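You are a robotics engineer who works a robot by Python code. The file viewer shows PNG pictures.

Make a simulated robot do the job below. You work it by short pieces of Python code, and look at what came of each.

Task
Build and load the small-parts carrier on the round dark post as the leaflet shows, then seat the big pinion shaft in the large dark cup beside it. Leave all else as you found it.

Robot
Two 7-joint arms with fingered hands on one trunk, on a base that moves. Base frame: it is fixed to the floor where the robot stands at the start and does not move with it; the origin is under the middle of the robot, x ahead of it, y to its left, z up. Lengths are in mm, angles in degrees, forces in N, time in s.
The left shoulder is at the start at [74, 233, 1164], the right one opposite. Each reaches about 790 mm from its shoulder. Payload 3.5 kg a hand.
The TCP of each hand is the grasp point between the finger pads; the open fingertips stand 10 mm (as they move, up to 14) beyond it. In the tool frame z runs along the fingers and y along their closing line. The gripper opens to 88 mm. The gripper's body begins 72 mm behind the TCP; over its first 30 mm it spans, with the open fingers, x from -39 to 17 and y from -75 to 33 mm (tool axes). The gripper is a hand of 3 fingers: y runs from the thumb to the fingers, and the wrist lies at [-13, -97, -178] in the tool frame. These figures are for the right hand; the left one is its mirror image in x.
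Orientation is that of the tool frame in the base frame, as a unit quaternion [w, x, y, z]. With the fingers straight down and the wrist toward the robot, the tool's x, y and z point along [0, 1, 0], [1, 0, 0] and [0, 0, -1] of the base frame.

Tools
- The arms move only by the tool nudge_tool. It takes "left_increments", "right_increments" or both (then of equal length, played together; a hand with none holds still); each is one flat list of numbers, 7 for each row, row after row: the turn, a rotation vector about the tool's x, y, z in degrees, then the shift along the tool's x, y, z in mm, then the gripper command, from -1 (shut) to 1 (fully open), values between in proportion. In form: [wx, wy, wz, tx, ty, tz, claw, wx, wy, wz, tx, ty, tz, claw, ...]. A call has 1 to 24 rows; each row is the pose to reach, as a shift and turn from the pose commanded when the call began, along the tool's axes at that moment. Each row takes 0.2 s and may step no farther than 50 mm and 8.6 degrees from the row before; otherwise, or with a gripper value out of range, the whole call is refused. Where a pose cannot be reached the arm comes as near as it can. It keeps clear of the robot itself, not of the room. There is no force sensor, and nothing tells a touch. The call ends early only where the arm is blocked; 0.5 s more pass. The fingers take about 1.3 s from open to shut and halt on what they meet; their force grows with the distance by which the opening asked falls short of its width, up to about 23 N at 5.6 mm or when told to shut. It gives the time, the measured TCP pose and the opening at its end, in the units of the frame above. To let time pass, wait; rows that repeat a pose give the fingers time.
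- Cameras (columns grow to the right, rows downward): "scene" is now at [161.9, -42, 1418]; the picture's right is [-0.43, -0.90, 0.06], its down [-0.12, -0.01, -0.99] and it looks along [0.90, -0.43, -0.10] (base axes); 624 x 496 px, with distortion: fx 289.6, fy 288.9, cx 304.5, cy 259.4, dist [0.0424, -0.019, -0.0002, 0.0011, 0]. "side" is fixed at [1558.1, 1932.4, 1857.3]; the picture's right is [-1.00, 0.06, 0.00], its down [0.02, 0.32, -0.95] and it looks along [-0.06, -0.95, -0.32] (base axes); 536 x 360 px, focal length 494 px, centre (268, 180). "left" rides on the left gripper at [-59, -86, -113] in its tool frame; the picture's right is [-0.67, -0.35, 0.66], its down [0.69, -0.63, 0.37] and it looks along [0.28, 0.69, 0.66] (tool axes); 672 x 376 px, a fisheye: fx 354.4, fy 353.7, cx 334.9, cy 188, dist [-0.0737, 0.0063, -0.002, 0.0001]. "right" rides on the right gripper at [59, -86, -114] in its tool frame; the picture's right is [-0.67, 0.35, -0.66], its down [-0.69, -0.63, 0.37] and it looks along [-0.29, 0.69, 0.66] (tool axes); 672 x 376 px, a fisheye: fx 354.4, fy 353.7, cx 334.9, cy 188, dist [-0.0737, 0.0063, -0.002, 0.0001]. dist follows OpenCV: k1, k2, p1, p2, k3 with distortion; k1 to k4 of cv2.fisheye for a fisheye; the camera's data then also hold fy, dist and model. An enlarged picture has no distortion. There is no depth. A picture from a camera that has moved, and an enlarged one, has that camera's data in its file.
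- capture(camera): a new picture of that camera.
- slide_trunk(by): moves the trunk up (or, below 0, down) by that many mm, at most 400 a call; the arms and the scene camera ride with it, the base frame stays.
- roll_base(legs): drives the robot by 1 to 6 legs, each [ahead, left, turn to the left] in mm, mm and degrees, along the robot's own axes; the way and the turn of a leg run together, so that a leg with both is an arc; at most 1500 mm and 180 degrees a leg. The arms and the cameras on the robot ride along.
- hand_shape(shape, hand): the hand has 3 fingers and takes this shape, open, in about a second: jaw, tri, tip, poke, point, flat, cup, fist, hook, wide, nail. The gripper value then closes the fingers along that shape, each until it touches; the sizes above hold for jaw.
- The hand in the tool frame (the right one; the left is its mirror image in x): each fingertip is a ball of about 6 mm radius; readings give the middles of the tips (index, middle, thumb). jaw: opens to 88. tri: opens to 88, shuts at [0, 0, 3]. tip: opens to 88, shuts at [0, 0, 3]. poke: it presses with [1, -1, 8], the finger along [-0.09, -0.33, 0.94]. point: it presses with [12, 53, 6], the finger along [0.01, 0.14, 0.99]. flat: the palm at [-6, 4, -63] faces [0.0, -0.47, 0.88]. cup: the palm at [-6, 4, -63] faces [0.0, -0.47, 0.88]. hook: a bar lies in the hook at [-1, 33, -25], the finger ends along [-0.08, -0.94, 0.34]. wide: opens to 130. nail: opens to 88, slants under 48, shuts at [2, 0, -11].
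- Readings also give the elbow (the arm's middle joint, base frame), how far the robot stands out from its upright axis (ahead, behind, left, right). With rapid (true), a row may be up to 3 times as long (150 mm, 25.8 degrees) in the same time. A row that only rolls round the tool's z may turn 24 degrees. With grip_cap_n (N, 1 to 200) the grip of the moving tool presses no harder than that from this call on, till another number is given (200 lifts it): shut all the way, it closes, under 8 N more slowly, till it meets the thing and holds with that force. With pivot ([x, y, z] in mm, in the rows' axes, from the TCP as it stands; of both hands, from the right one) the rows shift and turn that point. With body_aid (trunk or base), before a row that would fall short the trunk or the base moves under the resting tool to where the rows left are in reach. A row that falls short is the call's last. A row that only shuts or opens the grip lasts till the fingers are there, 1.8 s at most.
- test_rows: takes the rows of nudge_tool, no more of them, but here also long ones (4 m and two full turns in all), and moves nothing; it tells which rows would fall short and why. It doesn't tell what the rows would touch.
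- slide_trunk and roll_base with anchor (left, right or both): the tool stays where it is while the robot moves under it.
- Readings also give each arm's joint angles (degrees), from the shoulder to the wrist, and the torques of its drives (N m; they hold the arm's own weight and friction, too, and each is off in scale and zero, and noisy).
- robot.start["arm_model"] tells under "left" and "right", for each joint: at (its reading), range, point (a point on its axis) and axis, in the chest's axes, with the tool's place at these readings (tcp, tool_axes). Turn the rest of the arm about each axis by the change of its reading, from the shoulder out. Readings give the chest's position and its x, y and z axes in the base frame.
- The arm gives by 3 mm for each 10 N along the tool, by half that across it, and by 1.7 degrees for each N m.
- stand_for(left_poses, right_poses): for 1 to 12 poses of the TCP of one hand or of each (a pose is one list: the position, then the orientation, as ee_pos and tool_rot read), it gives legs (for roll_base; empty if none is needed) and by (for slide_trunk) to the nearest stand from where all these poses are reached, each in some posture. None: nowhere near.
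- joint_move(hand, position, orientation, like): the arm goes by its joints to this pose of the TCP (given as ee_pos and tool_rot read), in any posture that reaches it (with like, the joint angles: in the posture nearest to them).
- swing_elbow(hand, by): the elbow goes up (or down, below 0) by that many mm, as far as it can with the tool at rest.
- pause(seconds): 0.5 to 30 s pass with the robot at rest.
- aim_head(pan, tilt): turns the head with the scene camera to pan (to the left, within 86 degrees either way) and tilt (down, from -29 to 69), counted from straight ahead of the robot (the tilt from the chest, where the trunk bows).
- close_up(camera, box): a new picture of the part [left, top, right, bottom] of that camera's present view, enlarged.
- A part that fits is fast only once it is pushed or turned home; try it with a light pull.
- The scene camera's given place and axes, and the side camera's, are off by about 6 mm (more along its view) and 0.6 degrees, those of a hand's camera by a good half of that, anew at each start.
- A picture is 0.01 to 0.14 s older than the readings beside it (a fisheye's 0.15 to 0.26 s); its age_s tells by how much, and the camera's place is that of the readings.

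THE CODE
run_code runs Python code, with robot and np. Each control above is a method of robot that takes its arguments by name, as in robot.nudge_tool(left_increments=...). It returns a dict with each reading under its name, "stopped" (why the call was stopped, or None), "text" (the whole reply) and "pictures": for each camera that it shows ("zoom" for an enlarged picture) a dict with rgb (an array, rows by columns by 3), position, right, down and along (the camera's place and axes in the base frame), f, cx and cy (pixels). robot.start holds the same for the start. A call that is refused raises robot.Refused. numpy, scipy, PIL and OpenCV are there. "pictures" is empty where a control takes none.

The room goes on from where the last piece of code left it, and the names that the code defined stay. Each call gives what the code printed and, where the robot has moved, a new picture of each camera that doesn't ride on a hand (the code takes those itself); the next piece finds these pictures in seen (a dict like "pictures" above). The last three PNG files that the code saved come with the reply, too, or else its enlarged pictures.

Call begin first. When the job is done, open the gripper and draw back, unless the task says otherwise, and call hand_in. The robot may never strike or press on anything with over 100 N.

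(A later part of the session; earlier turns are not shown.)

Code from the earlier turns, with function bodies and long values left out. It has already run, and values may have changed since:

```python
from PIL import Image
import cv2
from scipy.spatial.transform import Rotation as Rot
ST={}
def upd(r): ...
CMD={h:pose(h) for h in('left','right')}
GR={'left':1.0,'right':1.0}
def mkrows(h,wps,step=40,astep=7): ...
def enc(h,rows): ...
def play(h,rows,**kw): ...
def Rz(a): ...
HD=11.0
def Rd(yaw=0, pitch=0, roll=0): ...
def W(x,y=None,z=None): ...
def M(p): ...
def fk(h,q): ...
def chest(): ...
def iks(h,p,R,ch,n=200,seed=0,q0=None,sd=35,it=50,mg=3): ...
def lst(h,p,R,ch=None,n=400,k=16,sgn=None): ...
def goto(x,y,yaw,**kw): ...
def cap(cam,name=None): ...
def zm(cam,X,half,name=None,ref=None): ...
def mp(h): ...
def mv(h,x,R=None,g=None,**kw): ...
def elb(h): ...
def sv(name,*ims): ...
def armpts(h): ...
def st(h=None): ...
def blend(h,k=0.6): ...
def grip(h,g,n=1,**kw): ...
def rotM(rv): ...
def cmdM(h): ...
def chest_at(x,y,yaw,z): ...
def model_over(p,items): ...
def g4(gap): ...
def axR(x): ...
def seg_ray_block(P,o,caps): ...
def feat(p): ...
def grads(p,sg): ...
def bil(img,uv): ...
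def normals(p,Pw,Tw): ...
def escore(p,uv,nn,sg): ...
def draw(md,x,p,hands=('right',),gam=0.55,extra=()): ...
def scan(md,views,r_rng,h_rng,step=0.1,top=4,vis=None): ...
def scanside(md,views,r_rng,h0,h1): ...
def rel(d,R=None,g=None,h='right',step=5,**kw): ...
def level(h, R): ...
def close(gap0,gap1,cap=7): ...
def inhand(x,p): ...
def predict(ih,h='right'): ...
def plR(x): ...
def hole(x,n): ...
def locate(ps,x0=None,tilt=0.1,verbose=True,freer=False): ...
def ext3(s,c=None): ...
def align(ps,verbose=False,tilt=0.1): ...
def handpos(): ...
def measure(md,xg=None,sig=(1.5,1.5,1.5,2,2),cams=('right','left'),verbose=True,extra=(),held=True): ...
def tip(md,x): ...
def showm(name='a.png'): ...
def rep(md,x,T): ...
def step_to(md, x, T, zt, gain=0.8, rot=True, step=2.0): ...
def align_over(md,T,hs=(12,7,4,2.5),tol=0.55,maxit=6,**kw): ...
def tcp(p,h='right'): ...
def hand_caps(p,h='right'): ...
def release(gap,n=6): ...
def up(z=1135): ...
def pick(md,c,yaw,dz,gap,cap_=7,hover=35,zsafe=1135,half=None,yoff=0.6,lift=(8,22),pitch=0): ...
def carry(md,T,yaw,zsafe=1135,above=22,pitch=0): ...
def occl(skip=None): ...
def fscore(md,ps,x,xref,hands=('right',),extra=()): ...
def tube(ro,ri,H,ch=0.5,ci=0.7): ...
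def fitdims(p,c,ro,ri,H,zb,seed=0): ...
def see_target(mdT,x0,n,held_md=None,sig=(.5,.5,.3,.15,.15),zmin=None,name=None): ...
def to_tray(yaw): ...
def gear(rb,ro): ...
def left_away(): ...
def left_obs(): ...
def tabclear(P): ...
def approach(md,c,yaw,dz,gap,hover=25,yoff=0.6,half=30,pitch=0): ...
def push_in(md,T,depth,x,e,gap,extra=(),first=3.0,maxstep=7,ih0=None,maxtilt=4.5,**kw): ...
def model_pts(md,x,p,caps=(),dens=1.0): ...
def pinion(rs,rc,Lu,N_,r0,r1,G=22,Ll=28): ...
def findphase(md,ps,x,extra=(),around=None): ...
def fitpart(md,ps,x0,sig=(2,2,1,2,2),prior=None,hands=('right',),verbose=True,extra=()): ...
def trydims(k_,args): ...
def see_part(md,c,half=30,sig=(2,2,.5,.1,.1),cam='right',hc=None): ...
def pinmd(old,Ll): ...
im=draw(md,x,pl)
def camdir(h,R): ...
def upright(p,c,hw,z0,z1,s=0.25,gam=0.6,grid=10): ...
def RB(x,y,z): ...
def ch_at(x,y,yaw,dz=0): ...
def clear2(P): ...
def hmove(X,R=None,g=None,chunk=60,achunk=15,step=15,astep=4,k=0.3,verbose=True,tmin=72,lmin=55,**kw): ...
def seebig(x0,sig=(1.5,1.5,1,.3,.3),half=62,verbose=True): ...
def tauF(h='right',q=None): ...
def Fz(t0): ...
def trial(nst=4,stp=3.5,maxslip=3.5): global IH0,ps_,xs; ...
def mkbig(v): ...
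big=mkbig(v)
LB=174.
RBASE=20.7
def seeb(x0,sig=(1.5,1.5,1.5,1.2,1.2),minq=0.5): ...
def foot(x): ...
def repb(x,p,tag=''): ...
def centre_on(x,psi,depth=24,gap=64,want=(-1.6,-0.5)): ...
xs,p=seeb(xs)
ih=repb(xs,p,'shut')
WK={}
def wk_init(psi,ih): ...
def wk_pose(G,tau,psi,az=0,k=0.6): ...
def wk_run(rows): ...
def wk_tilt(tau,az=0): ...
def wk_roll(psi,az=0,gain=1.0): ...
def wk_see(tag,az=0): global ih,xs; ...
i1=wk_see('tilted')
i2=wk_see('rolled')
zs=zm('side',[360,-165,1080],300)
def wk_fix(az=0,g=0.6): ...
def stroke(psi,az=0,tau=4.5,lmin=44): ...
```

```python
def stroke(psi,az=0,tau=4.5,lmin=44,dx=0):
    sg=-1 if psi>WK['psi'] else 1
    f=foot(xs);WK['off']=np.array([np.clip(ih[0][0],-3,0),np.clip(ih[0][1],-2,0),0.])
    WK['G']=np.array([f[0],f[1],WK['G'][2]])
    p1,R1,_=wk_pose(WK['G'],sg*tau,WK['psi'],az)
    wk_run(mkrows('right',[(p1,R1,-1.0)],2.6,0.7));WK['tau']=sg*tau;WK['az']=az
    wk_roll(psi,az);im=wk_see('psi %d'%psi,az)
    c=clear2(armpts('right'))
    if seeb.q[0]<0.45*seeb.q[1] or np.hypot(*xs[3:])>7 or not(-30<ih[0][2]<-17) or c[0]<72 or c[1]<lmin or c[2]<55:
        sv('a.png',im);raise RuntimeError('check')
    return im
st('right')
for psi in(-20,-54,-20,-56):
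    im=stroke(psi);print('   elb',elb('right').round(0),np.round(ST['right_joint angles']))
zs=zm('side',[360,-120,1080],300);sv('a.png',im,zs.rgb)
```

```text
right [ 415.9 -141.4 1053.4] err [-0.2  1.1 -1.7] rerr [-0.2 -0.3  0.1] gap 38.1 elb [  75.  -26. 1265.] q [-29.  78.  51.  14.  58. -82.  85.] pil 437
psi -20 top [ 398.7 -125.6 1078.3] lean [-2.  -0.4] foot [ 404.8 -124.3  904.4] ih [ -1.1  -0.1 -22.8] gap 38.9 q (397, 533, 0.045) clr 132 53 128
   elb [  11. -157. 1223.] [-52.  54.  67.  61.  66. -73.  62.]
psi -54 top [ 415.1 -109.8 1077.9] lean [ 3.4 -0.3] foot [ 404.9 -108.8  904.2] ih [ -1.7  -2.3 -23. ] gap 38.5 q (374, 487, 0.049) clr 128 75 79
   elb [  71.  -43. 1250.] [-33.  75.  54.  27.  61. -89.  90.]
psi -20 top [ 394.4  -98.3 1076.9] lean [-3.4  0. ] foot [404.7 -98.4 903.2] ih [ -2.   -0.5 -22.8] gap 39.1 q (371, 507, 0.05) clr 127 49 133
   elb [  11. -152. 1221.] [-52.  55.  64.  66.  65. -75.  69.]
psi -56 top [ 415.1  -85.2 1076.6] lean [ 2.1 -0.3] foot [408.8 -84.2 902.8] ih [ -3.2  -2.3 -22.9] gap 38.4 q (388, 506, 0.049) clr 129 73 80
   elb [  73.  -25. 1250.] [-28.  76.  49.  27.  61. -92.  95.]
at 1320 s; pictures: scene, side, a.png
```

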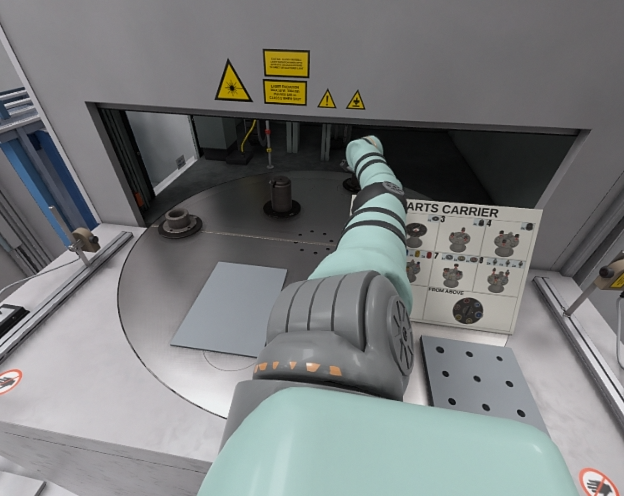

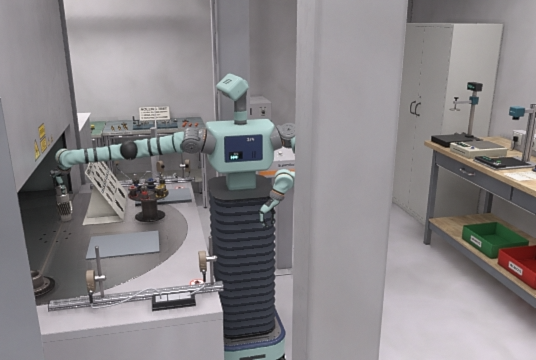

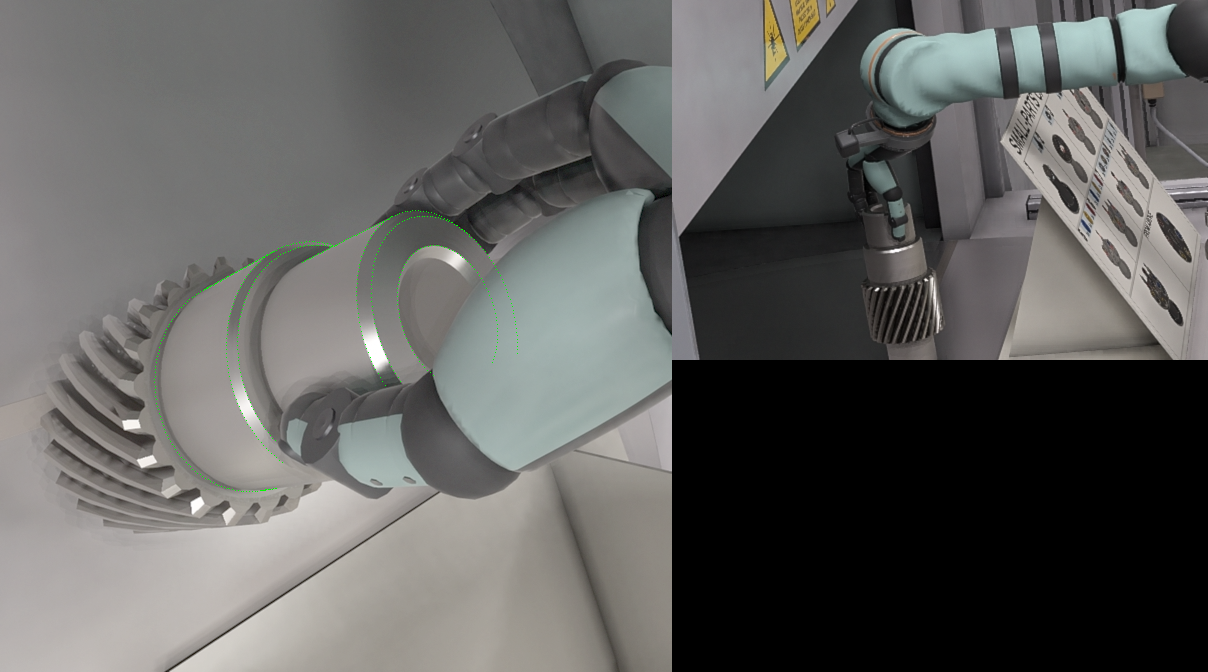

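```python
for psi in(-20,-56,-20,-56,-20,-56):
    im=stroke(psi);print('   elb',elb('right').round(0),np.round(ST['right_joint angles']),ST['right_fingertips'])
    if not(-5<ih[0][0]<2): break
zs=zm('side',[360,-20,1080],300);sv('a.png',im,zs.rgb)
```

```text
psi -20 top [ 400.9  -70.6 1075.1] lean [-0.4  0. ] foot [402.2 -70.7 901.1] ih [ -1.7   0.8 -22.1] gap 38.2 q (374, 514, 0.059) clr 120 52 129
   elb [  25. -142. 1222.] [-50.  58.  62.  65.  65. -77.  72.] [[4.7, 27.1, 4.7], [-8.2, 28.3, 3.6], [-0.1, -24.2, 2.4]]
psi -56 top [ 411.9  -56.6 1076.9] lean [ 1.6 -0.4] foot [407.1 -55.2 902.9] ih [ -3.8  -2.6 -22.5] gap 38.1 q (395, 504, 0.049) clr 126 73 80
   elb [  76.  -28. 1245.] [-28.  76.  47.  32.  64. -97. 101.] [[5.6, 24.2, 3.3], [-8.6, 26.2, 2.9], [0.0, -25.5, 1.7]]
psi -20 top [ 397.5  -41.9 1077.5] lean [-1.7 -0.6] foot [402.7 -40.1 903.6] ih [ -3.2   0.  -22.7] gap 38.4 q (379, 510, 0.043) clr 117 52 131
   elb [  29. -131. 1231.] [-49.  59.  58.  67.  64. -78.  77.] [[4.1, 26.4, 4.6], [-9.0, 28.5, 2.7], [-1.1, -24.2, 2.0]]
psi -56 top [ 413.6  -26.6 1077.3] lean [ 3.  -0.7] foot [404.6 -24.6 903.6] ih [ -3.3  -1.8 -22.7] gap 37.6 q (382, 487, 0.039) clr 137 75 79
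   elb [  77.   -3. 1249.] [-21.  77.  41.  30.  63. -98. 103.] [[5.3, 24.7, 2.7], [-8.8, 26.4, 2.3], [1.5, -25.2, 2.2]]
psi -20 top [ 393.6  -13.1 1077.9] lean [-2.3 -0.5] foot [400.6 -11.7 904.1] ih [ -3.6  -0.  -22.6] gap 38.5 q (384, 498, 0.056) clr 115 50 133
   elb [  34. -123. 1231.] [-48.  62.  56.  69.  65. -81.  82.] [[4.5, 25.9, 3.4], [-8.6, 28.2, 3.3], [-0.2, -24.2, 2.5]]
psi -56 top [ 410.     1.6 1078.2] lean [ 1.5 -0.3] foot [405.5   2.5 904.2] ih [ -5.3  -2.5 -22.7] gap 37.8 q (374, 489, 0.049) clr 137 79 83
   elb [  78.    6. 1246.] [ -18.   78.   36.   32.   66. -100.  108.] [[3.9, 23.5, 2.6], [-9.2, 26.4, 3.9], [-0.2, -26.0, 2.6]]
at 1353 s; pictures: scene, side, a.png
```

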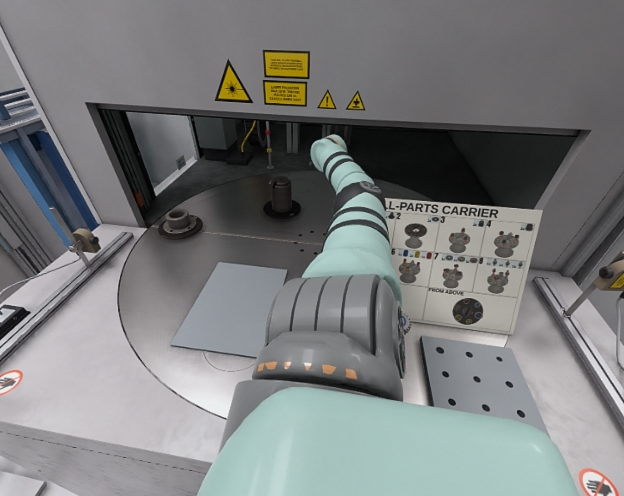

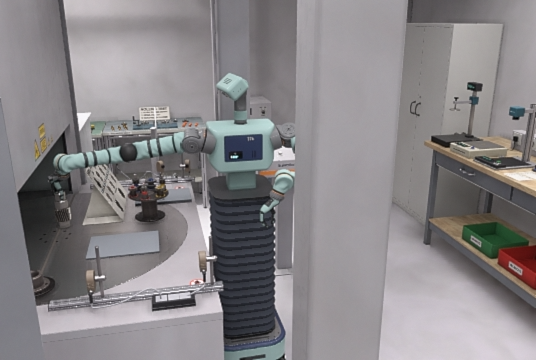

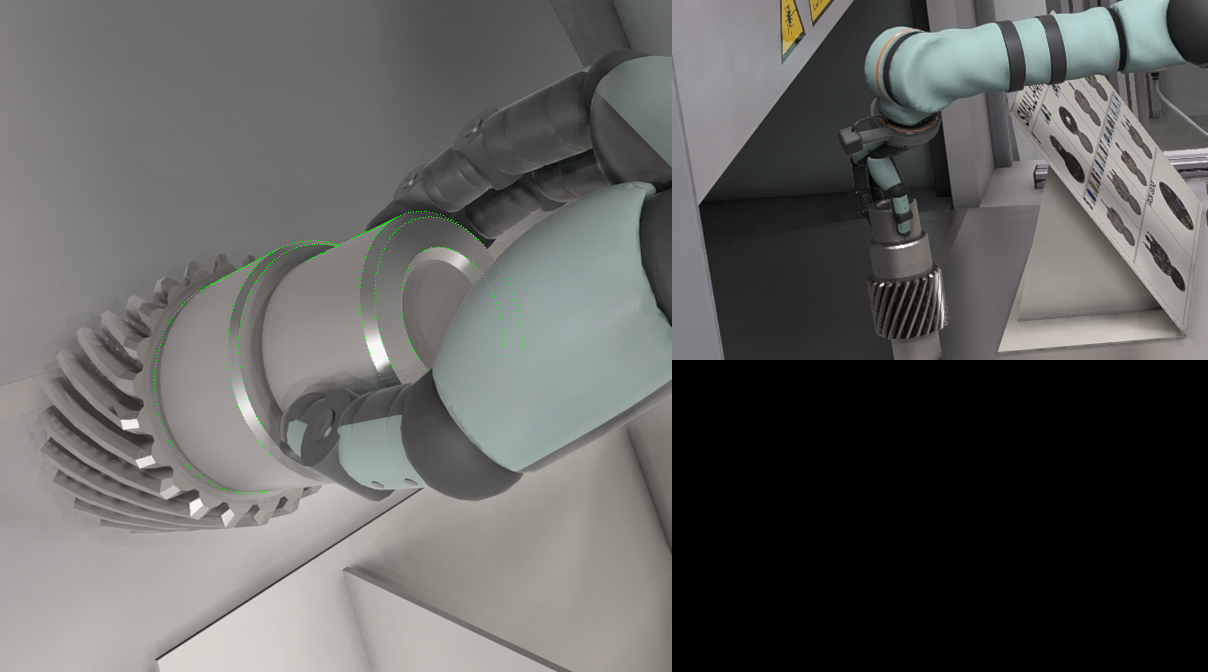

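```python
def wk_upright():
    f=foot(xs);WK['G']=np.array([f[0],f[1],WK['G'][2]])
    p1,R1,_=wk_pose(WK['G'],0,WK['psi'],0);wk_run(mkrows('right',[(p1,R1,-1.0)],2.0,0.7));WK['tau']=0;return wk_see('upright')
def slow_release(gap=68):
    g0=ST['right_finger_gap']
    play('right',[(CMD['right'][0],CMD['right'][1],g4(g)) for g in np.linspace(g0,g0+11,9)]);upd(robot.pause(seconds=.7));release(gap)
im=wk_upright()
if np.hypot(*xs[3:])<2:
    slow_release();xs,p=seeb(xs);ih=repb(xs,p,'free');sv('a.png',im,draw(big,xs,p))
```

```text
upright top [ 406.9    2.5 1077.1] lean [-0.  0.] foot [407.    2.4 903.1] ih [ -3.4  -1.3 -22.9] gap 38.0 q (366, 487, 0.046) clr 118 72 96
free top [ 405.3    3.6 1076.4] lean [0. 0.] foot [405.1   3.5 902.4] ih [ -2.5  -1.5 -23.7] gap 66.6 q (390, 540, 0.046) clr 118 72 96
at 1361 s; pictures: scene, side, a.png
```

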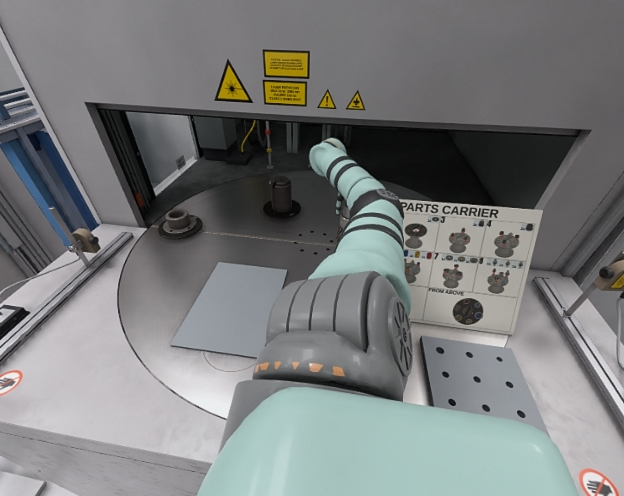

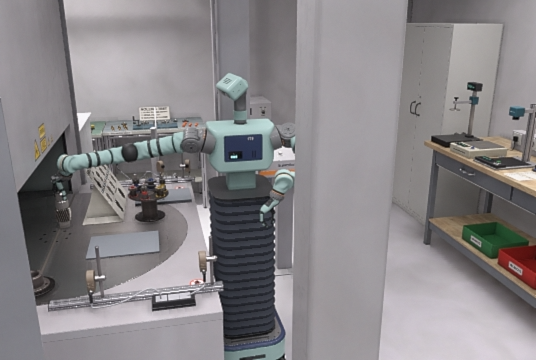

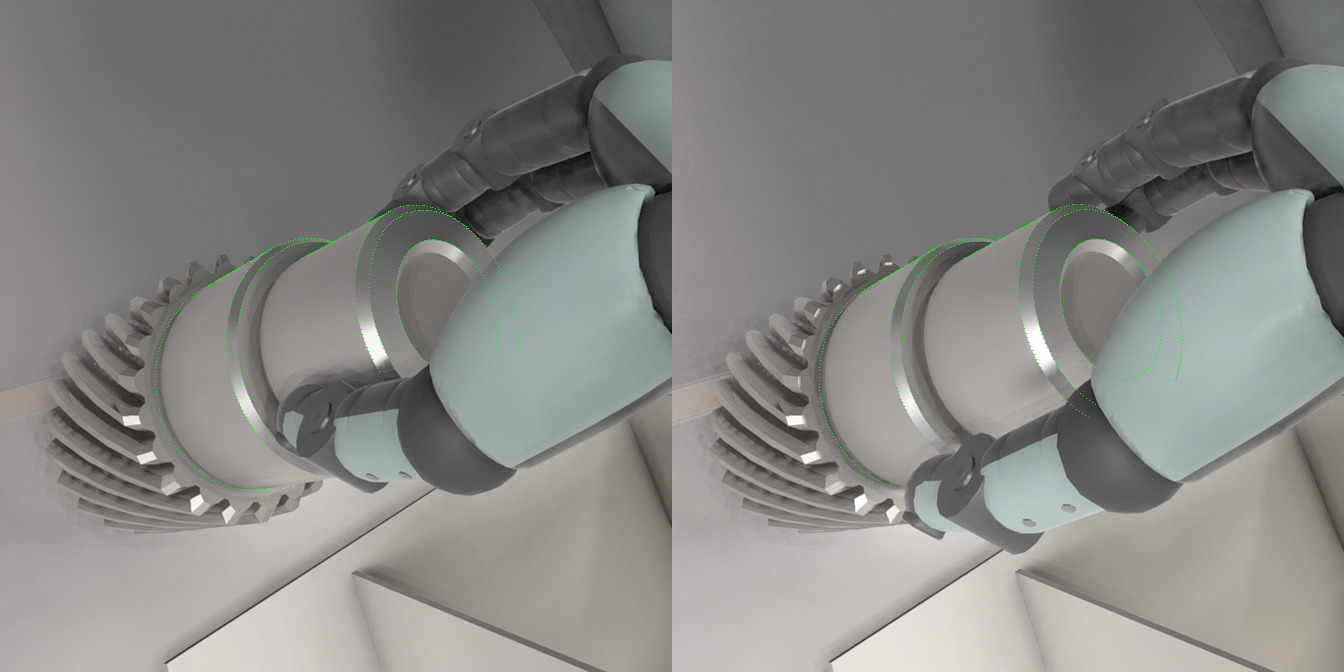

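```python
hmove(cmdM('right')+[0,0,50],step=8,verbose=False)
hmove([330,130,1130],Rd(-25),verbose=False)
hmove([200,260,1130],Rd(0),step=25)
so=cap('side').ext()[0];dv=so-cmdM('right');dv/=np.linalg.norm(dv)
xt_=dv;yt_=np.cross([0,0,-1.],xt_);yt_/=np.linalg.norm(yt_);zt_=np.cross(xt_,yt_);Rv=Rz(HD)@np.c_[xt_,yt_,zt_];print(np.c_[xt_,yt_,zt_].round(2))
hmove([200,260,1130],Rv)
def profile(s=0.5,lab=''):
    t,R_=mp('right');p=zm('side',t+R_@np.array([0,-15,-45]),190)
    ys=np.arange(-110,100,s);zs_=np.arange(-125,25,s);Y,Z=np.meshgrid(ys,zs_)
    X=t+PO+Y[...,None]*R_[:,1]+Z[...,None]*R_[:,2]
    uv=p.proj(X.reshape(-1,3)).reshape(*Y.shape,2).astype(np.float32)
    im=cv2.remap(np.ascontiguousarray(p.rgb),uv[...,0],uv[...,1],cv2.INTER_CUBIC);im=(255*(im/255.)**.65).astype(np.uint8)
    for g in range(-120,25,20): i=int((g+125)/s);im[i,::4]=(0,255,0);cv2.putText(im,'%d'%g,(2,i-2),0,0.35,(255,255,0),1)
    for g in range(-100,100,20): j=int((g+110)/s);im[::4,j]=(0,255,0);cv2.putText(im,'%d'%g,(j+1,10),0,0.35,(255,255,0),1)
    for f in ST['right_fingertips']: cv2.circle(im,(int((f[1]+110)/s),int((f[2]+125)/s)),int(6/s),(255,0,0),1)
    cv2.putText(im,lab,(250,30),0,0.6,(255,0,0),2);return im
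PO=np.zeros(3);PR={}
for gap in(88,60,40,20,0):
    grip('right',g4(gap),grip_cap_n=200);upd(robot.pause(seconds=.5));PR['jaw',gap]=profile(lab='jaw %d'%gap)
L_=[PR['jaw',g] for g in(88,60,40,20,0)]
Image.fromarray(np.vstack([np.hstack(L_[:3]),np.hstack(L_[3:]+[L_[0]*0])])).save('a.png')
```

```text
[ 298.  164. 1130.] elb [  64.  -64. 1250.] [ -39.   72.   52.   92.   84. -121.  120.] carrier 128 leaflet 179 lintel 178 chest z 1292 gap 66.6
[ 265.  195. 1129.] elb [  64.  -63. 1254.] [ -39.   73.   49.   99.   86. -121.  123.] carrier 131 leaflet 193 lintel 213 chest z 1292 gap 66.6
[ 233.  229. 1129.] elb [  70.  -52. 1260.] [ -37.   76.   46.  104.   89. -121.  124.] carrier 137 leaflet 203 lintel 243 chest z 1292 gap 66.6
[ 199.  261. 1130.] elb [  74.  -37. 1268.] [ -36.   79.   42.  109.   91. -120.  126.] carrier 150 leaflet 216 lintel 276 chest z 1292 gap 66.6
[[-0.09  1.   -0.03]
 [ 0.94  0.09  0.32]
 [ 0.33  0.   -0.95]]
[ 199.  259. 1132.] elb [  63.  -61. 1232.] [ -35.   70.   48.  113.   83. -113.  119.] carrier 109 leaflet 205 lintel 274 chest z 1292 gap 66.6
[ 200.  261. 1131.] elb [  43.  -83. 1191.] [ -34.   60.   52.  116.   76. -104.  110.] carrier 72 leaflet 205 lintel 272 chest z 1292 gap 66.6
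Traceback (most recent call last):
  File "code169", line 6, in <module>
    hmove([200,260,1130],Rv)
    ~~~~~^^^^^^^^^^^^^^^^^^^
  File "code145", line 19, in hmove
    if c[0]<tmin or c[1]<lmin or c[2]<50: raise RuntimeError('hmove clearance %s'%(c,))
                                          ^^^^^^^^^^^^^^^^^^^^^^^^^^^^^^^^^^^^^^^^^^^^^
RuntimeError: hmove clearance (np.float64(71.83293403456871), np.float64(204.94448322936353), np.float64(272.3951831212258))
at 1372 s; pictures: scene, side
```

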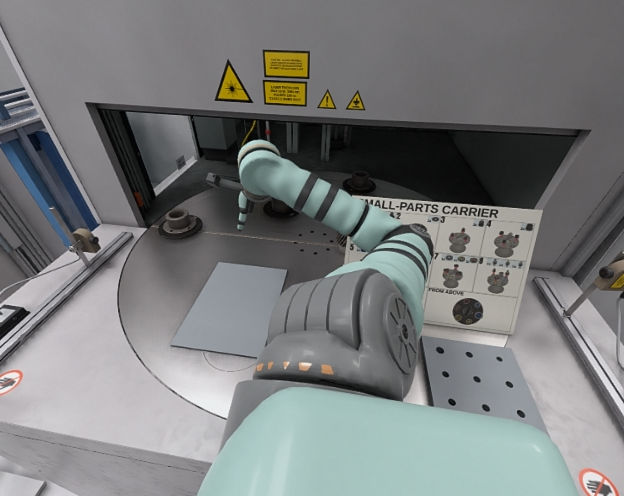

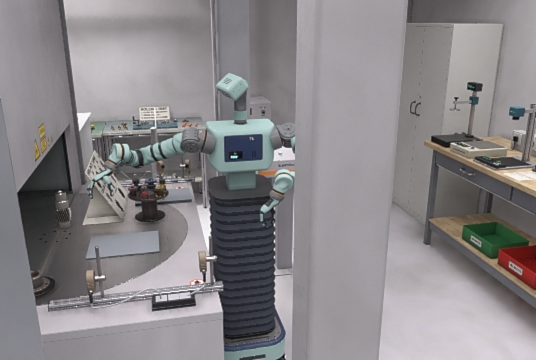

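```python
upd(robot.swing_elbow(hand='right',by=70.));print(clear2(armpts('right')));st('right')
goto(-462,280,88.45);st('right');print(clear2(armpts('right')))
upd(robot.aim_head(pan=-86,tilt=38))
p1=zm('scene',[3.6,-8,1060],150);p2=zm('side',[3.6,-8,1060],220);sv('a.png',p1.rgb,p2.rgb)
```

```text
(np.float64(146.8914788643796), np.float64(219.07999926630646), np.float64(271.9589199699916))
right [ 200.5  261.1 1130.9] err [0.5 1.1 0.9] rerr [ 0.2 -0.4  0.1] gap 66.6 elb [  54.  -99. 1269.] q [-51.  70.  54. 115.  76. -87. 114.] pil 433
base [-462.7   285.13   88.5 ] None
right [ 197.2  516.1 1130.4] err [0. 0. 0.] rerr [-0. -0.  0.] gap 66.6 elb [  49.  155. 1268.] q [-51.  70.  54. 115.  76. -88. 114.] pil 656
(np.float64(177.89642238970038), np.float64(287.3719287831847), np.float64(282.84635536305484))
at 1376 s; pictures: scene, side, a.png
```

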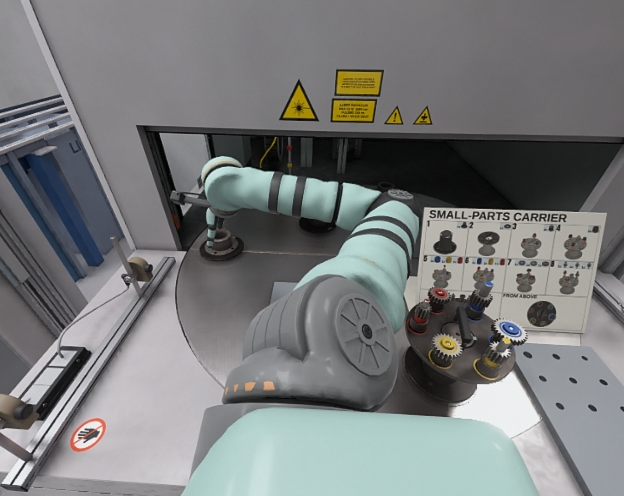

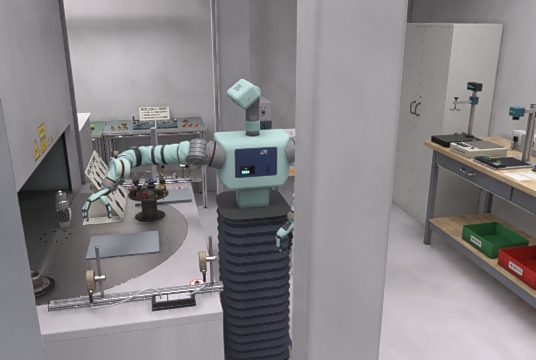

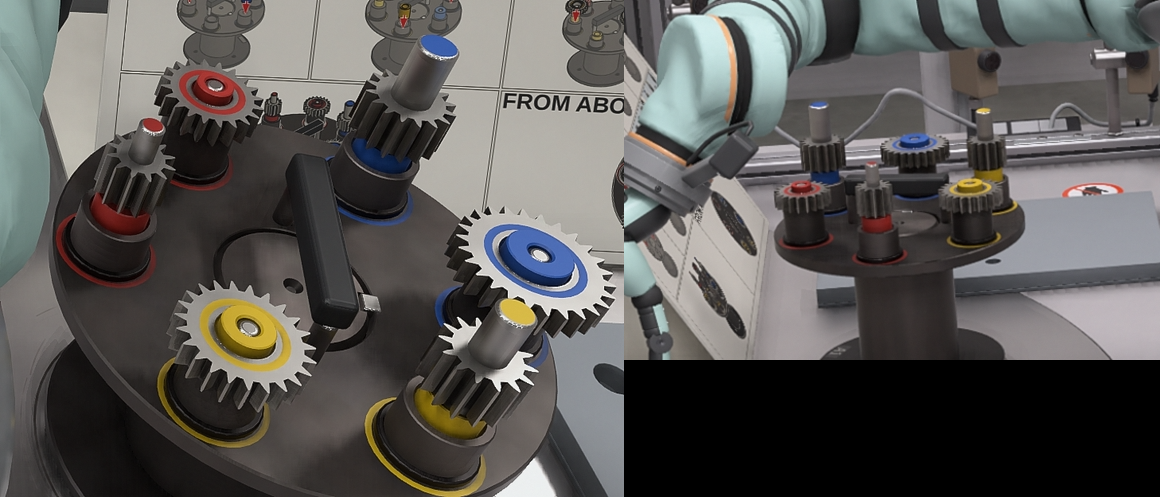

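```python
so=cap('side').ext()[0];dv=so-np.array([250,480,1130]);dv/=np.linalg.norm(dv)
xt_=dv;yt_=np.cross([0,0,-1.],xt_);yt_/=np.linalg.norm(yt_);zt_=np.cross(xt_,yt_);Rv=Rz(HD)@np.c_[xt_,yt_,zt_]
hmove([250,480,1130],Rv)
def profile(s=0.5,lab=''):
    t,R_=mp('right');p=zm('side',t+R_@np.array([0,-15,-45]),190)
    ys=np.arange(-110,100,s);zs_=np.arange(-125,25,s);Y,Z=np.meshgrid(ys,zs_)
    X=t+R_@PO+Y[...,None]*R_[:,1]+Z[...,None]*R_[:,2]
    uv=p.proj(X.reshape(-1,3)).reshape(*Y.shape,2).astype(np.float32)
    im=cv2.remap(np.ascontiguousarray(p.rgb),uv[...,0],uv[...,1],cv2.INTER_CUBIC);im=(255*(im/255.)**.65).astype(np.uint8)
    for g in range(-120,25,20): i=int((g+125)/s);im[i,::4]=(0,255,0);cv2.putText(im,'%d'%g,(2,i-2),0,0.35,(255,255,0),1)
    for g in range(-100,100,20): j=int((g+110)/s);im[::4,j]=(0,255,0);cv2.putText(im,'%d'%g,(j+1,10),0,0.35,(255,255,0),1)
    for f in ST['right_fingertips']: cv2.circle(im,(int((f[1]+110)/s),int((f[2]+125)/s)),int(6/s),(255,0,0),1)
    cv2.putText(im,lab,(250,30),0,0.6,(255,0,0),2);return im
PO=np.zeros(3);PR={}
for gap in(88,60,40,20,0):
    grip('right',g4(gap),grip_cap_n=200);upd(robot.pause(seconds=.5));PR['jaw',gap]=profile(lab='jaw %d'%gap)
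L_=[PR['jaw',g] for g in(88,60,40,20,0)]
Image.fromarray(np.vstack([np.hstack(L_[:3]),np.hstack(L_[3:]+[L_[0]*0])])).save('a.png')
```

```text
[ 224.  496. 1130.] elb [  39.  148. 1240.] [-47.  65.  56. 111.  77. -87. 104.] carrier 148 leaflet 281 lintel 254 chest z 1289 gap 66.6
[ 250.  479. 1130.] elb [  36.  140. 1232.] [-47.  63.  58. 105.  78. -83.  94.] carrier 138 leaflet 277 lintel 225 chest z 1289 gap 66.6
at 1387 s; pictures: scene, side, a.png
```

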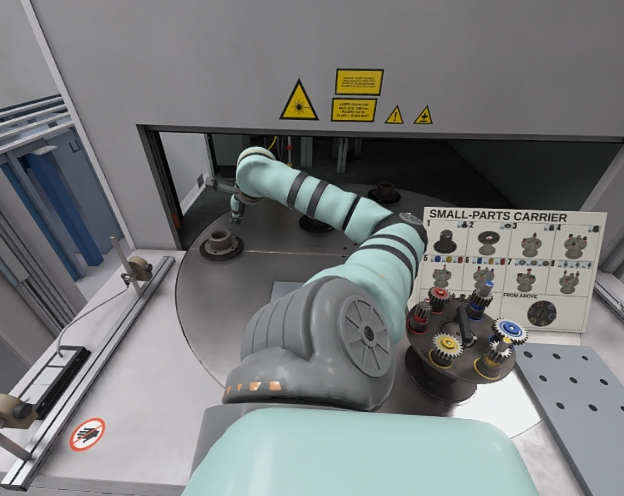

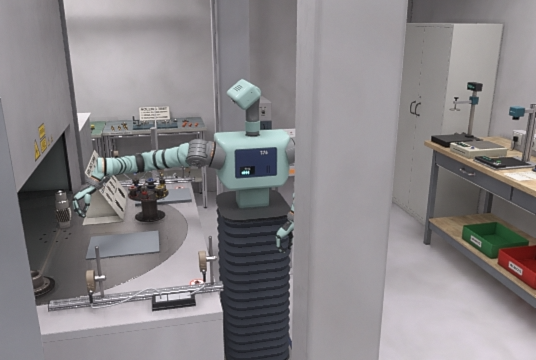

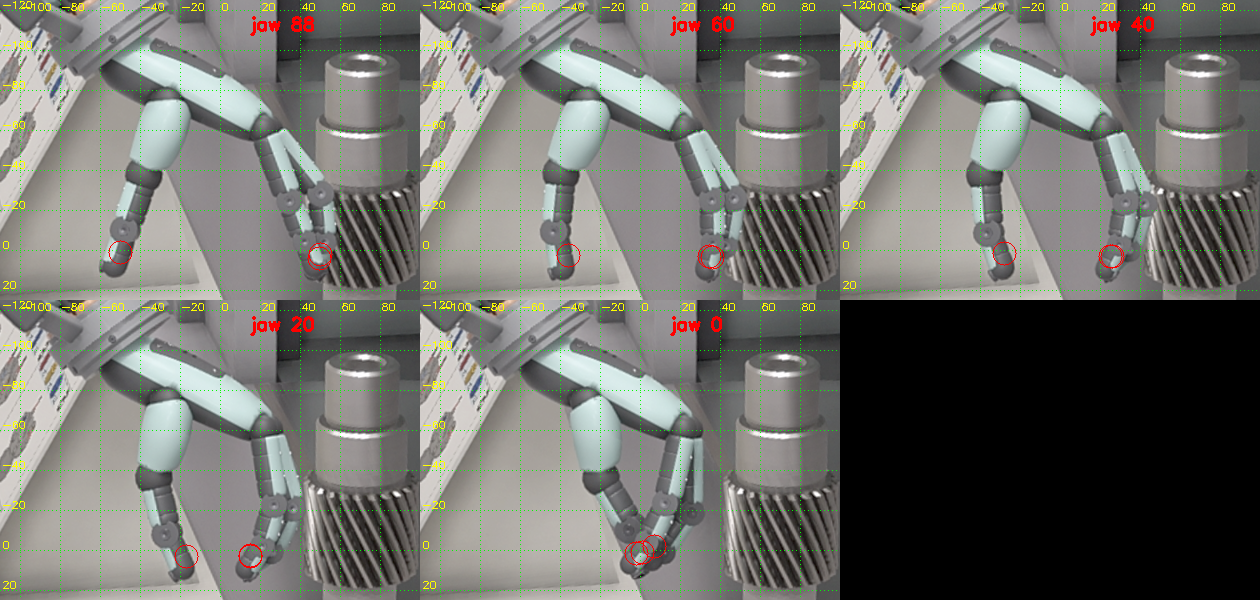

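```python
PO=np.array([0,-2.,5]);rows_=[]
for sh in('hook','cup','fist','nail'):
    upd(robot.hand_shape(shape=sh,hand='right'));GR['right']=1.0;L_=[]
    for g in(1,0.2,-0.4,-1):
        if g<1: grip('right',g,grip_cap_n=200)
        upd(robot.pause(seconds=.5));L_.append(profile(lab='%s %.1f'%(sh,g)));print(sh,g,ST['right_fingertips'])
    rows_.append(np.hstack(L_))
upd(robot.hand_shape(shape='jaw',hand='right'));GR['right']=1.0
Image.fromarray(np.vstack(rows_)).save('a.png')
```

```text
hook 1 [[7.0, 27.9, -13.1], [-8.8, 31.4, -8.6], [41.0, 40.7, -35.1]]
hook 0.2 [[5.6, 12.7, -24.5], [-9.0, 13.2, -21.0], [40.8, 41.3, -34.7]]
hook -0.4 [[5.9, 6.6, -33.8], [-9.4, 6.0, -31.9], [40.9, 39.7, -36.0]]
hook -1 [[6.5, 1.8, -50.2], [-9.2, 2.1, -49.1], [34.6, 44.5, -37.4]]
cup 1 [[16.2, 82.1, -24.2], [-8.1, 91.8, -19.8], [45.2, 33.6, -29.3]]
cup 0.2 [[14.4, 72.4, -13.2], [-7.9, 81.4, -8.8], [45.2, 33.6, -29.3]]
cup -0.4 [[13.1, 62.7, -5.9], [-8.1, 69.6, 0.5], [45.2, 33.6, -29.3]]
cup -1 [[7.3, 15.4, -2.5], [-8.1, 15.1, 3.0], [45.2, 33.6, -29.3]]
fist 1 [[5.4, -3.6, -49.1], [-8.2, -6.6, -48.1], [17.2, 15.6, -15.8]]
fist 0.2 [[5.4, -3.6, -49.1], [-8.2, -6.6, -48.1], [15.7, 15.0, -15.9]]
fist -0.4 [[5.4, -3.6, -49.1], [-8.2, -6.6, -48.1], [15.7, 15.0, -15.9]]
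fist -1 [[5.4, -3.6, -49.1], [-8.2, -6.6, -48.1], [15.7, 15.0, -15.9]]
nail 1 [[-0.3, 44.7, 2.7], [-8.0, -3.4, -39.4], [0.0, -50.4, 1.7]]
nail 0.2 [[-0.2, 32.6, -8.5], [-7.7, -3.4, -39.6], [-0.2, -32.6, -7.7]]
nail -0.4 [[1.3, 18.0, -11.2], [-7.3, -2.5, -40.4], [1.1, -20.0, -10.7]]
nail -1 [[3.5, 1.9, -11.0], [-7.4, -3.2, -42.4], [1.0, -5.2, -12.1]]
at 1429 s; pictures: scene, side, a.png
```

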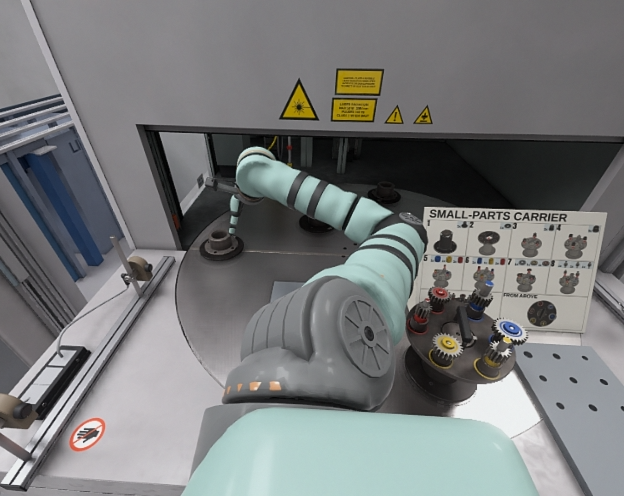

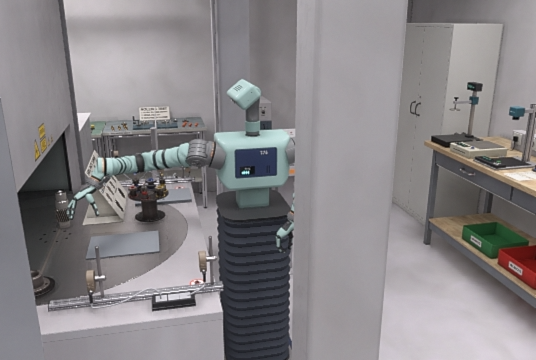

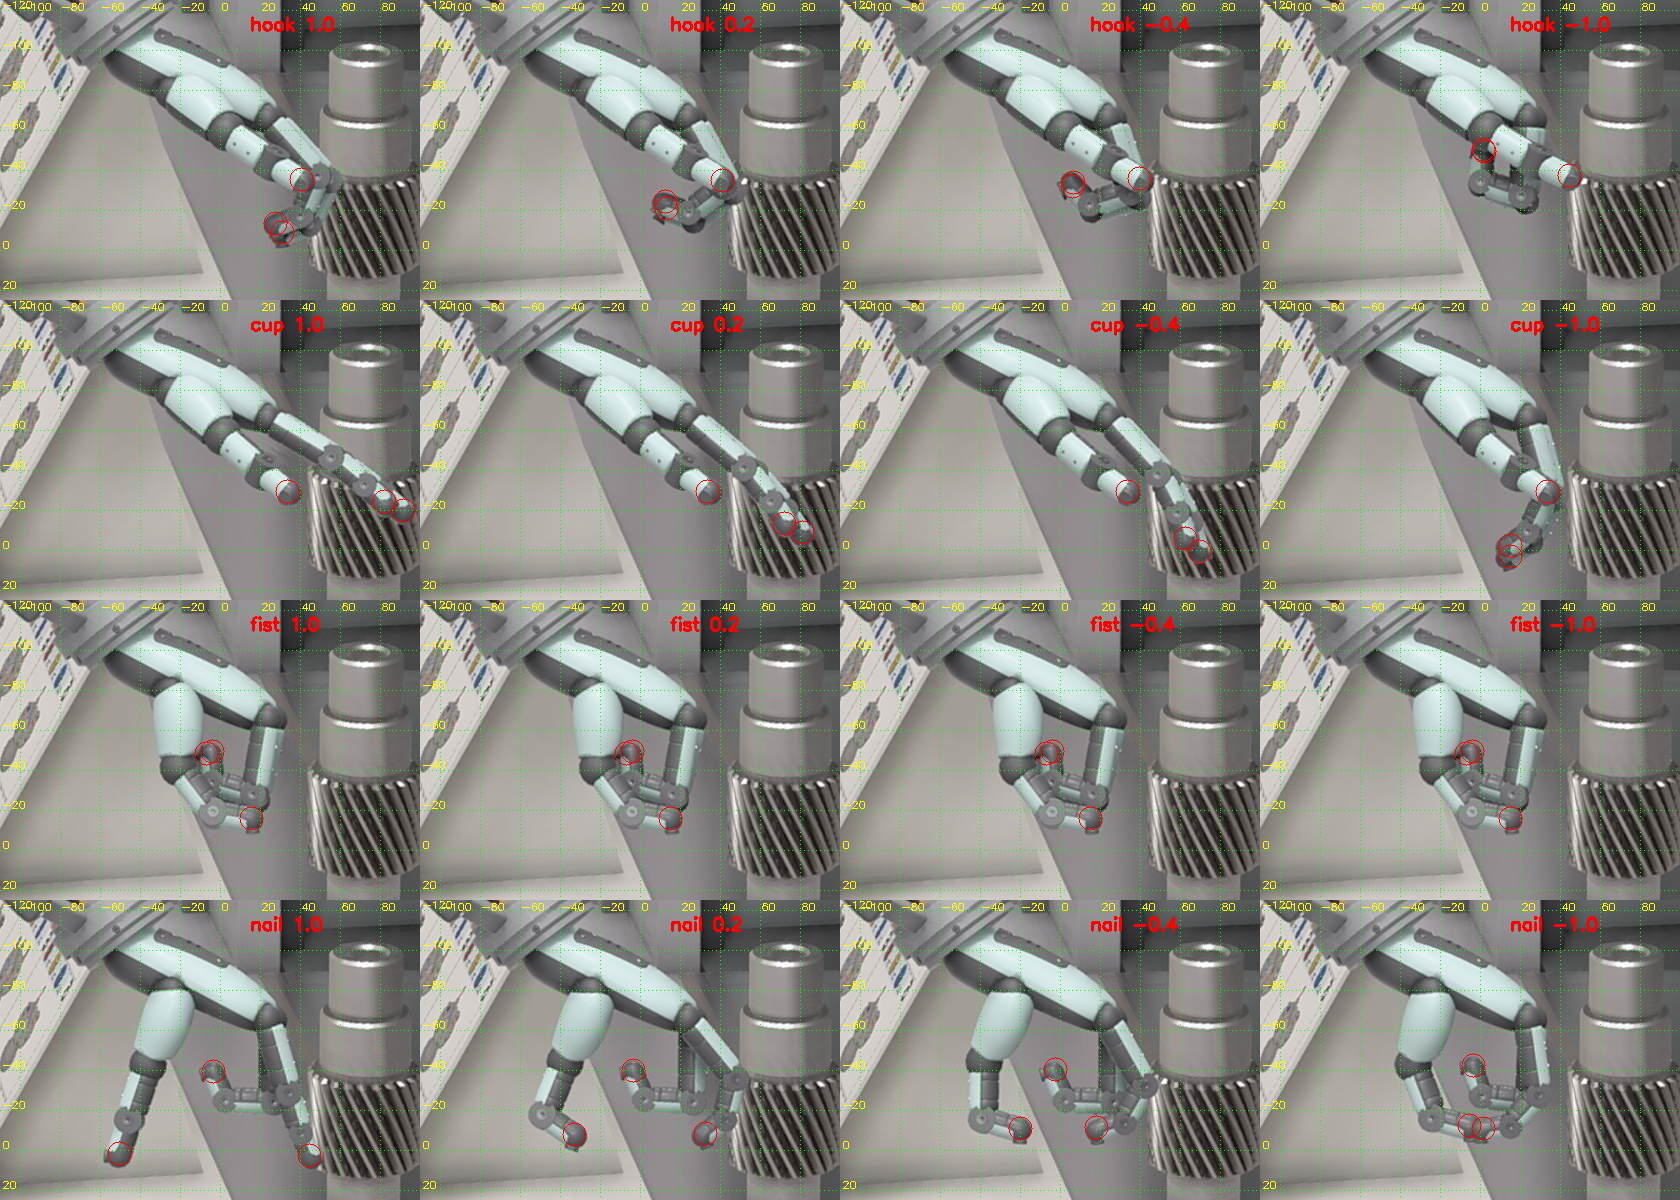

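```python
def Rs(a,dip=0):
    z=np.array([np.cos(np.radians(a)),np.sin(np.radians(a)),0]);x=np.array([0,0,1.]);y=np.cross(z,x)
    return Rz(HD)@np.c_[x,y,z]@Rot.from_euler('y',-dip,degrees=True).as_matrix()
def side_tcp(top,a,dz=20,deep=27,yo=0): 
    Rm=Rz(-HD)@Rs(a);return np.array(top[:3])-Rm@np.array([dz,yo,-deep])
S0=np.array([405.3,3.4,1076.6])
for a in(-25,-10):
  for y0,zc in((240,1190),):
    print('grasp a',a,y0,zc);lst('right',W(side_tcp(S0,a)),Rs(a),chest_at(-460,y0,88.45,zc),k=14)
print('cup');lst('right',W(side_tcp([440,593,1150],15)),Rs(15),chest_at(-455,560,88.45,1190),k=14)
```

```text
grasp a -25 240 1190
[ -18.   50.   87.   47.  -41.  -71. -168.] [  23.  176. 1035.] [ 310.  155. 1044.]
[ -37.   56.   56.   47.    0.  -87. -148.] [  27.  126. 1088.] [ 310.  155. 1044.]
[ -51.   69.   25.   46.   37.  -90. -128.] [  46.  126. 1154.] [ 310.  155. 1044.]
[  15.   91. -144.   46.  115.  -47. -117.] [  83.  275. 1172.] [ 310.  155. 1044.]
[ -30.   95.  -67.   47.   90.  -65. -113.] [  79.  223. 1201.] [ 310.  155. 1044.]
[ -6.  51. 105.  47.  82.  58. -28.] [  30.  218. 1026.] [ 310.  155. 1044.]
[  9.  58. 130.  47.  50.  40. -18.] [  47.  272. 1045.] [ 310.  155. 1044.]
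[-31.  53.  66.  47. 119.  83. -23.] [  24.  138. 1067.] [ 310.  155. 1044.]
[-37.  55.  57.  47. 128.  87. -19.] [  27.  127. 1086.] [ 310.  155. 1044.]
[-50.  67.  27.  46. 161.  90.  -3.] [  44.  125. 1149.] [ 310.  155. 1044.]
[  15.   91. -144.   46.  -90.   47.   38.] [  82.  275. 1172.] [ 310.  155. 1044.]
[  14.   91. -142.   46.  -92.   48.   38.] [  83.  274. 1174.] [ 310.  155. 1044.]
[   2.   95. -118.   47. -105.   54.   37.] [  82.  258. 1187.] [ 310.  155. 1044.]
[ -55.   83.   -9.   46. -161.   81.   16.] [  65.  165. 1194.] [ 310.  155. 1044.]
[ -50.   89.  -27.   46. -147.   76.   23.] [  71.  186. 1201.] [ 310.  155. 1044.]
grasp a -10 240 1190
[ -8.  43. 107.  61. -54. -40. 162.] [  2. 203. 994.] [ 274.  125. 1044.]
[-15.  41.  98.  61. -45. -47. 169.] [ -5. 176. 998.] [ 274.  125. 1044.]
[  5.  49. 125.  61. -73. -24. 147.] [  22.  259. 1006.] [ 274.  125. 1044.]
[ -42.   46.   63.   61.   -9.  -71. -157.] [  -9.   84. 1072.] [ 274.  125. 1044.]
[ -63.   63.   30.   60.   25.  -78. -126.] [  21.   83. 1175.] [ 274.  125. 1044.]
[   0.   99. -118.   61.   69.  -47.  -87.] [  81.  256. 1212.] [ 274.  125. 1044.]
[-35. 100. -72.  61.  66. -54. -91.] [  78.  229. 1226.] [ 274.  125. 1044.]
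[-60.  96. -36.  60.  62. -61. -95.] [  71.  199. 1234.] [ 274.  125. 1044.]
[ 14.  56. 139.  60.  82.  11. -43.] [  41.  293. 1034.] [ 274.  125. 1044.]
[-43.  46.  62.  61. 132.  71. -16.] [  -9.   83. 1075.] [ 274.  125. 1044.]
[-61.  60.  34.  60. 156.  78.   6.] [  17.   78. 1164.] [ 274.  125. 1044.]
[  18.   96. -144.   60. -129.   42.   75.] [  83.  275. 1197.] [ 274.  125. 1044.]
[  17.   96. -144.   60. -129.   42.   75.] [  83.  275. 1197.] [ 274.  125. 1044.]
[ 138.  125.  122.   49. -147.   54.   54.] [  64.  218. 1217.] [ 274.  125. 1044.]
[ -48.   99.  -55.   61. -146.   57.   57.] [  75.  217. 1230.] [ 274.  125. 1044.]
cup
[  9.  44.  83.  79. -31. -49. 140.] [ 14. 618. 990.] [ 269.  648. 1117.]
[ 27.  44.  98.  79. -38. -33. 114.] [   9.  697. 1007.] [ 269.  648. 1117.]
[-13.  49.  66.  78. -15. -67. 169.] [  28.  524. 1021.] [ 269.  648. 1117.]
[ 44.  48. 110.  78. -30. -20.  76.] [  11.  756. 1054.] [ 269.  648. 1117.]
[ 54.  52. 117.  78.  -8. -15.  40.] [  15.  778. 1091.] [ 269.  648. 1117.]
[ -41.   64.   48.   77.    9.  -81. -157.] [  51.  460. 1125.] [ 269.  648. 1117.]
[ 123.  143. -140.   74.   18.  -78. -138.] [  49.  484. 1203.] [ 269.  648. 1117.]
[ -63.   80.   39.   76.   28.  -83. -133.] [  65.  473. 1218.] [ 269.  648. 1117.]
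[  72.  123. -129.   77.   40.  -74. -110.] [  62.  554. 1293.] [ 269.  648. 1117.]
[-52. 126. -43.  76.  59. -57. -89.] [  53.  660. 1306.] [ 269.  648. 1117.]
[167. 101. 114.  72.  50. -66. -96.] [  63.  618. 1315.] [ 269.  648. 1117.]
[  45.   48.  111.   78.  142.   19. -116.] [  11.  758. 1057.] [ 269.  648. 1117.]
[-34.  60.  52.  77. 139.  78. -29.] [  46.  468. 1096.] [ 269.  648. 1117.]
[-57.  76.  41.  76. 156.  83.  -6.] [  62.  465. 1197.] [ 269.  648. 1117.]
[ -30.  122.  -55.   77. -158.   62.   52.] [  58.  632. 1312.] [ 269.  648. 1117.]
at 1429 s; pictures: none, as the robot has not moved
```

```python
hmove([200,480,1130],Rd(0,15))
Xn=np.array([265,330,1200.]);Rn=Rs(-10)
Q,P=iks('right',W(Xn),Rn,chest(),n=400)
q0=np.array(ST['right_joint angles']);m=(Q[:,5]>20);Q,P=Q[m],P[m]
i=np.argmin(((Q-q0)[:,:4]**2).sum(1)+0.15*((Q[:,4]-110)**2));qn=Q[i];print(q0.round(0),qn.round(0),P[i,3].round(0))
cp,cR=chest()
for f in np.linspace(0,1,9):
    a_,b_,P_=fk('right',q0+(qn-q0)*f)[:3];Pm=np.array([M(cp+cR@x_) for x_ in P_]);print(M(cp+cR@a_).round(0),Pm[3].round(0),np.round(clear2(Pm)))
```

```text
[ 224.  481. 1130.] elb [  43.  154. 1246.] [-47.  67.  52. 115.  71. -99. 113.] carrier 160 leaflet 283 lintel 274 chest z 1294 gap 87.8
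[ 200.  481. 1130.] elb [  60.  179. 1270.] [ -49.   75.   48.  121.   75. -118.  132.] carrier 195 leaflet 293 lintel 318 chest z 1283 gap 87.8
[ -49.   75.   48.  121.   75. -118.  132.] [-21.  46.  40. 111.  62. 161. -96.] [   3.  204. 1099.]
[ 199.  478. 1131.] [  61.  178. 1268.] [195. 293. 318.]
[ 147.  554. 1111.] [  57.  173. 1248.] [175. 287. 324.]
[ 102.  621. 1154.] [  52.  170. 1226.] [157. 284. 328.]
[  81.  651. 1240.] [  46.  170. 1205.] [140. 284. 325.]
[  92.  628. 1336.] [  40.  172. 1183.] [126. 289. 316.]
[ 132.  553. 1402.] [  32.  177. 1161.] [118. 297. 302.]
[ 188.  450. 1404.] [  23.  183. 1139.] [115. 309. 288.]
[ 239.  361. 1329.] [  13.  192. 1118.] [117. 324. 283.]
[ 265.  330. 1200.] [   3.  204. 1099.] [126. 342. 294.]
at 1431 s; pictures: scene, side
```

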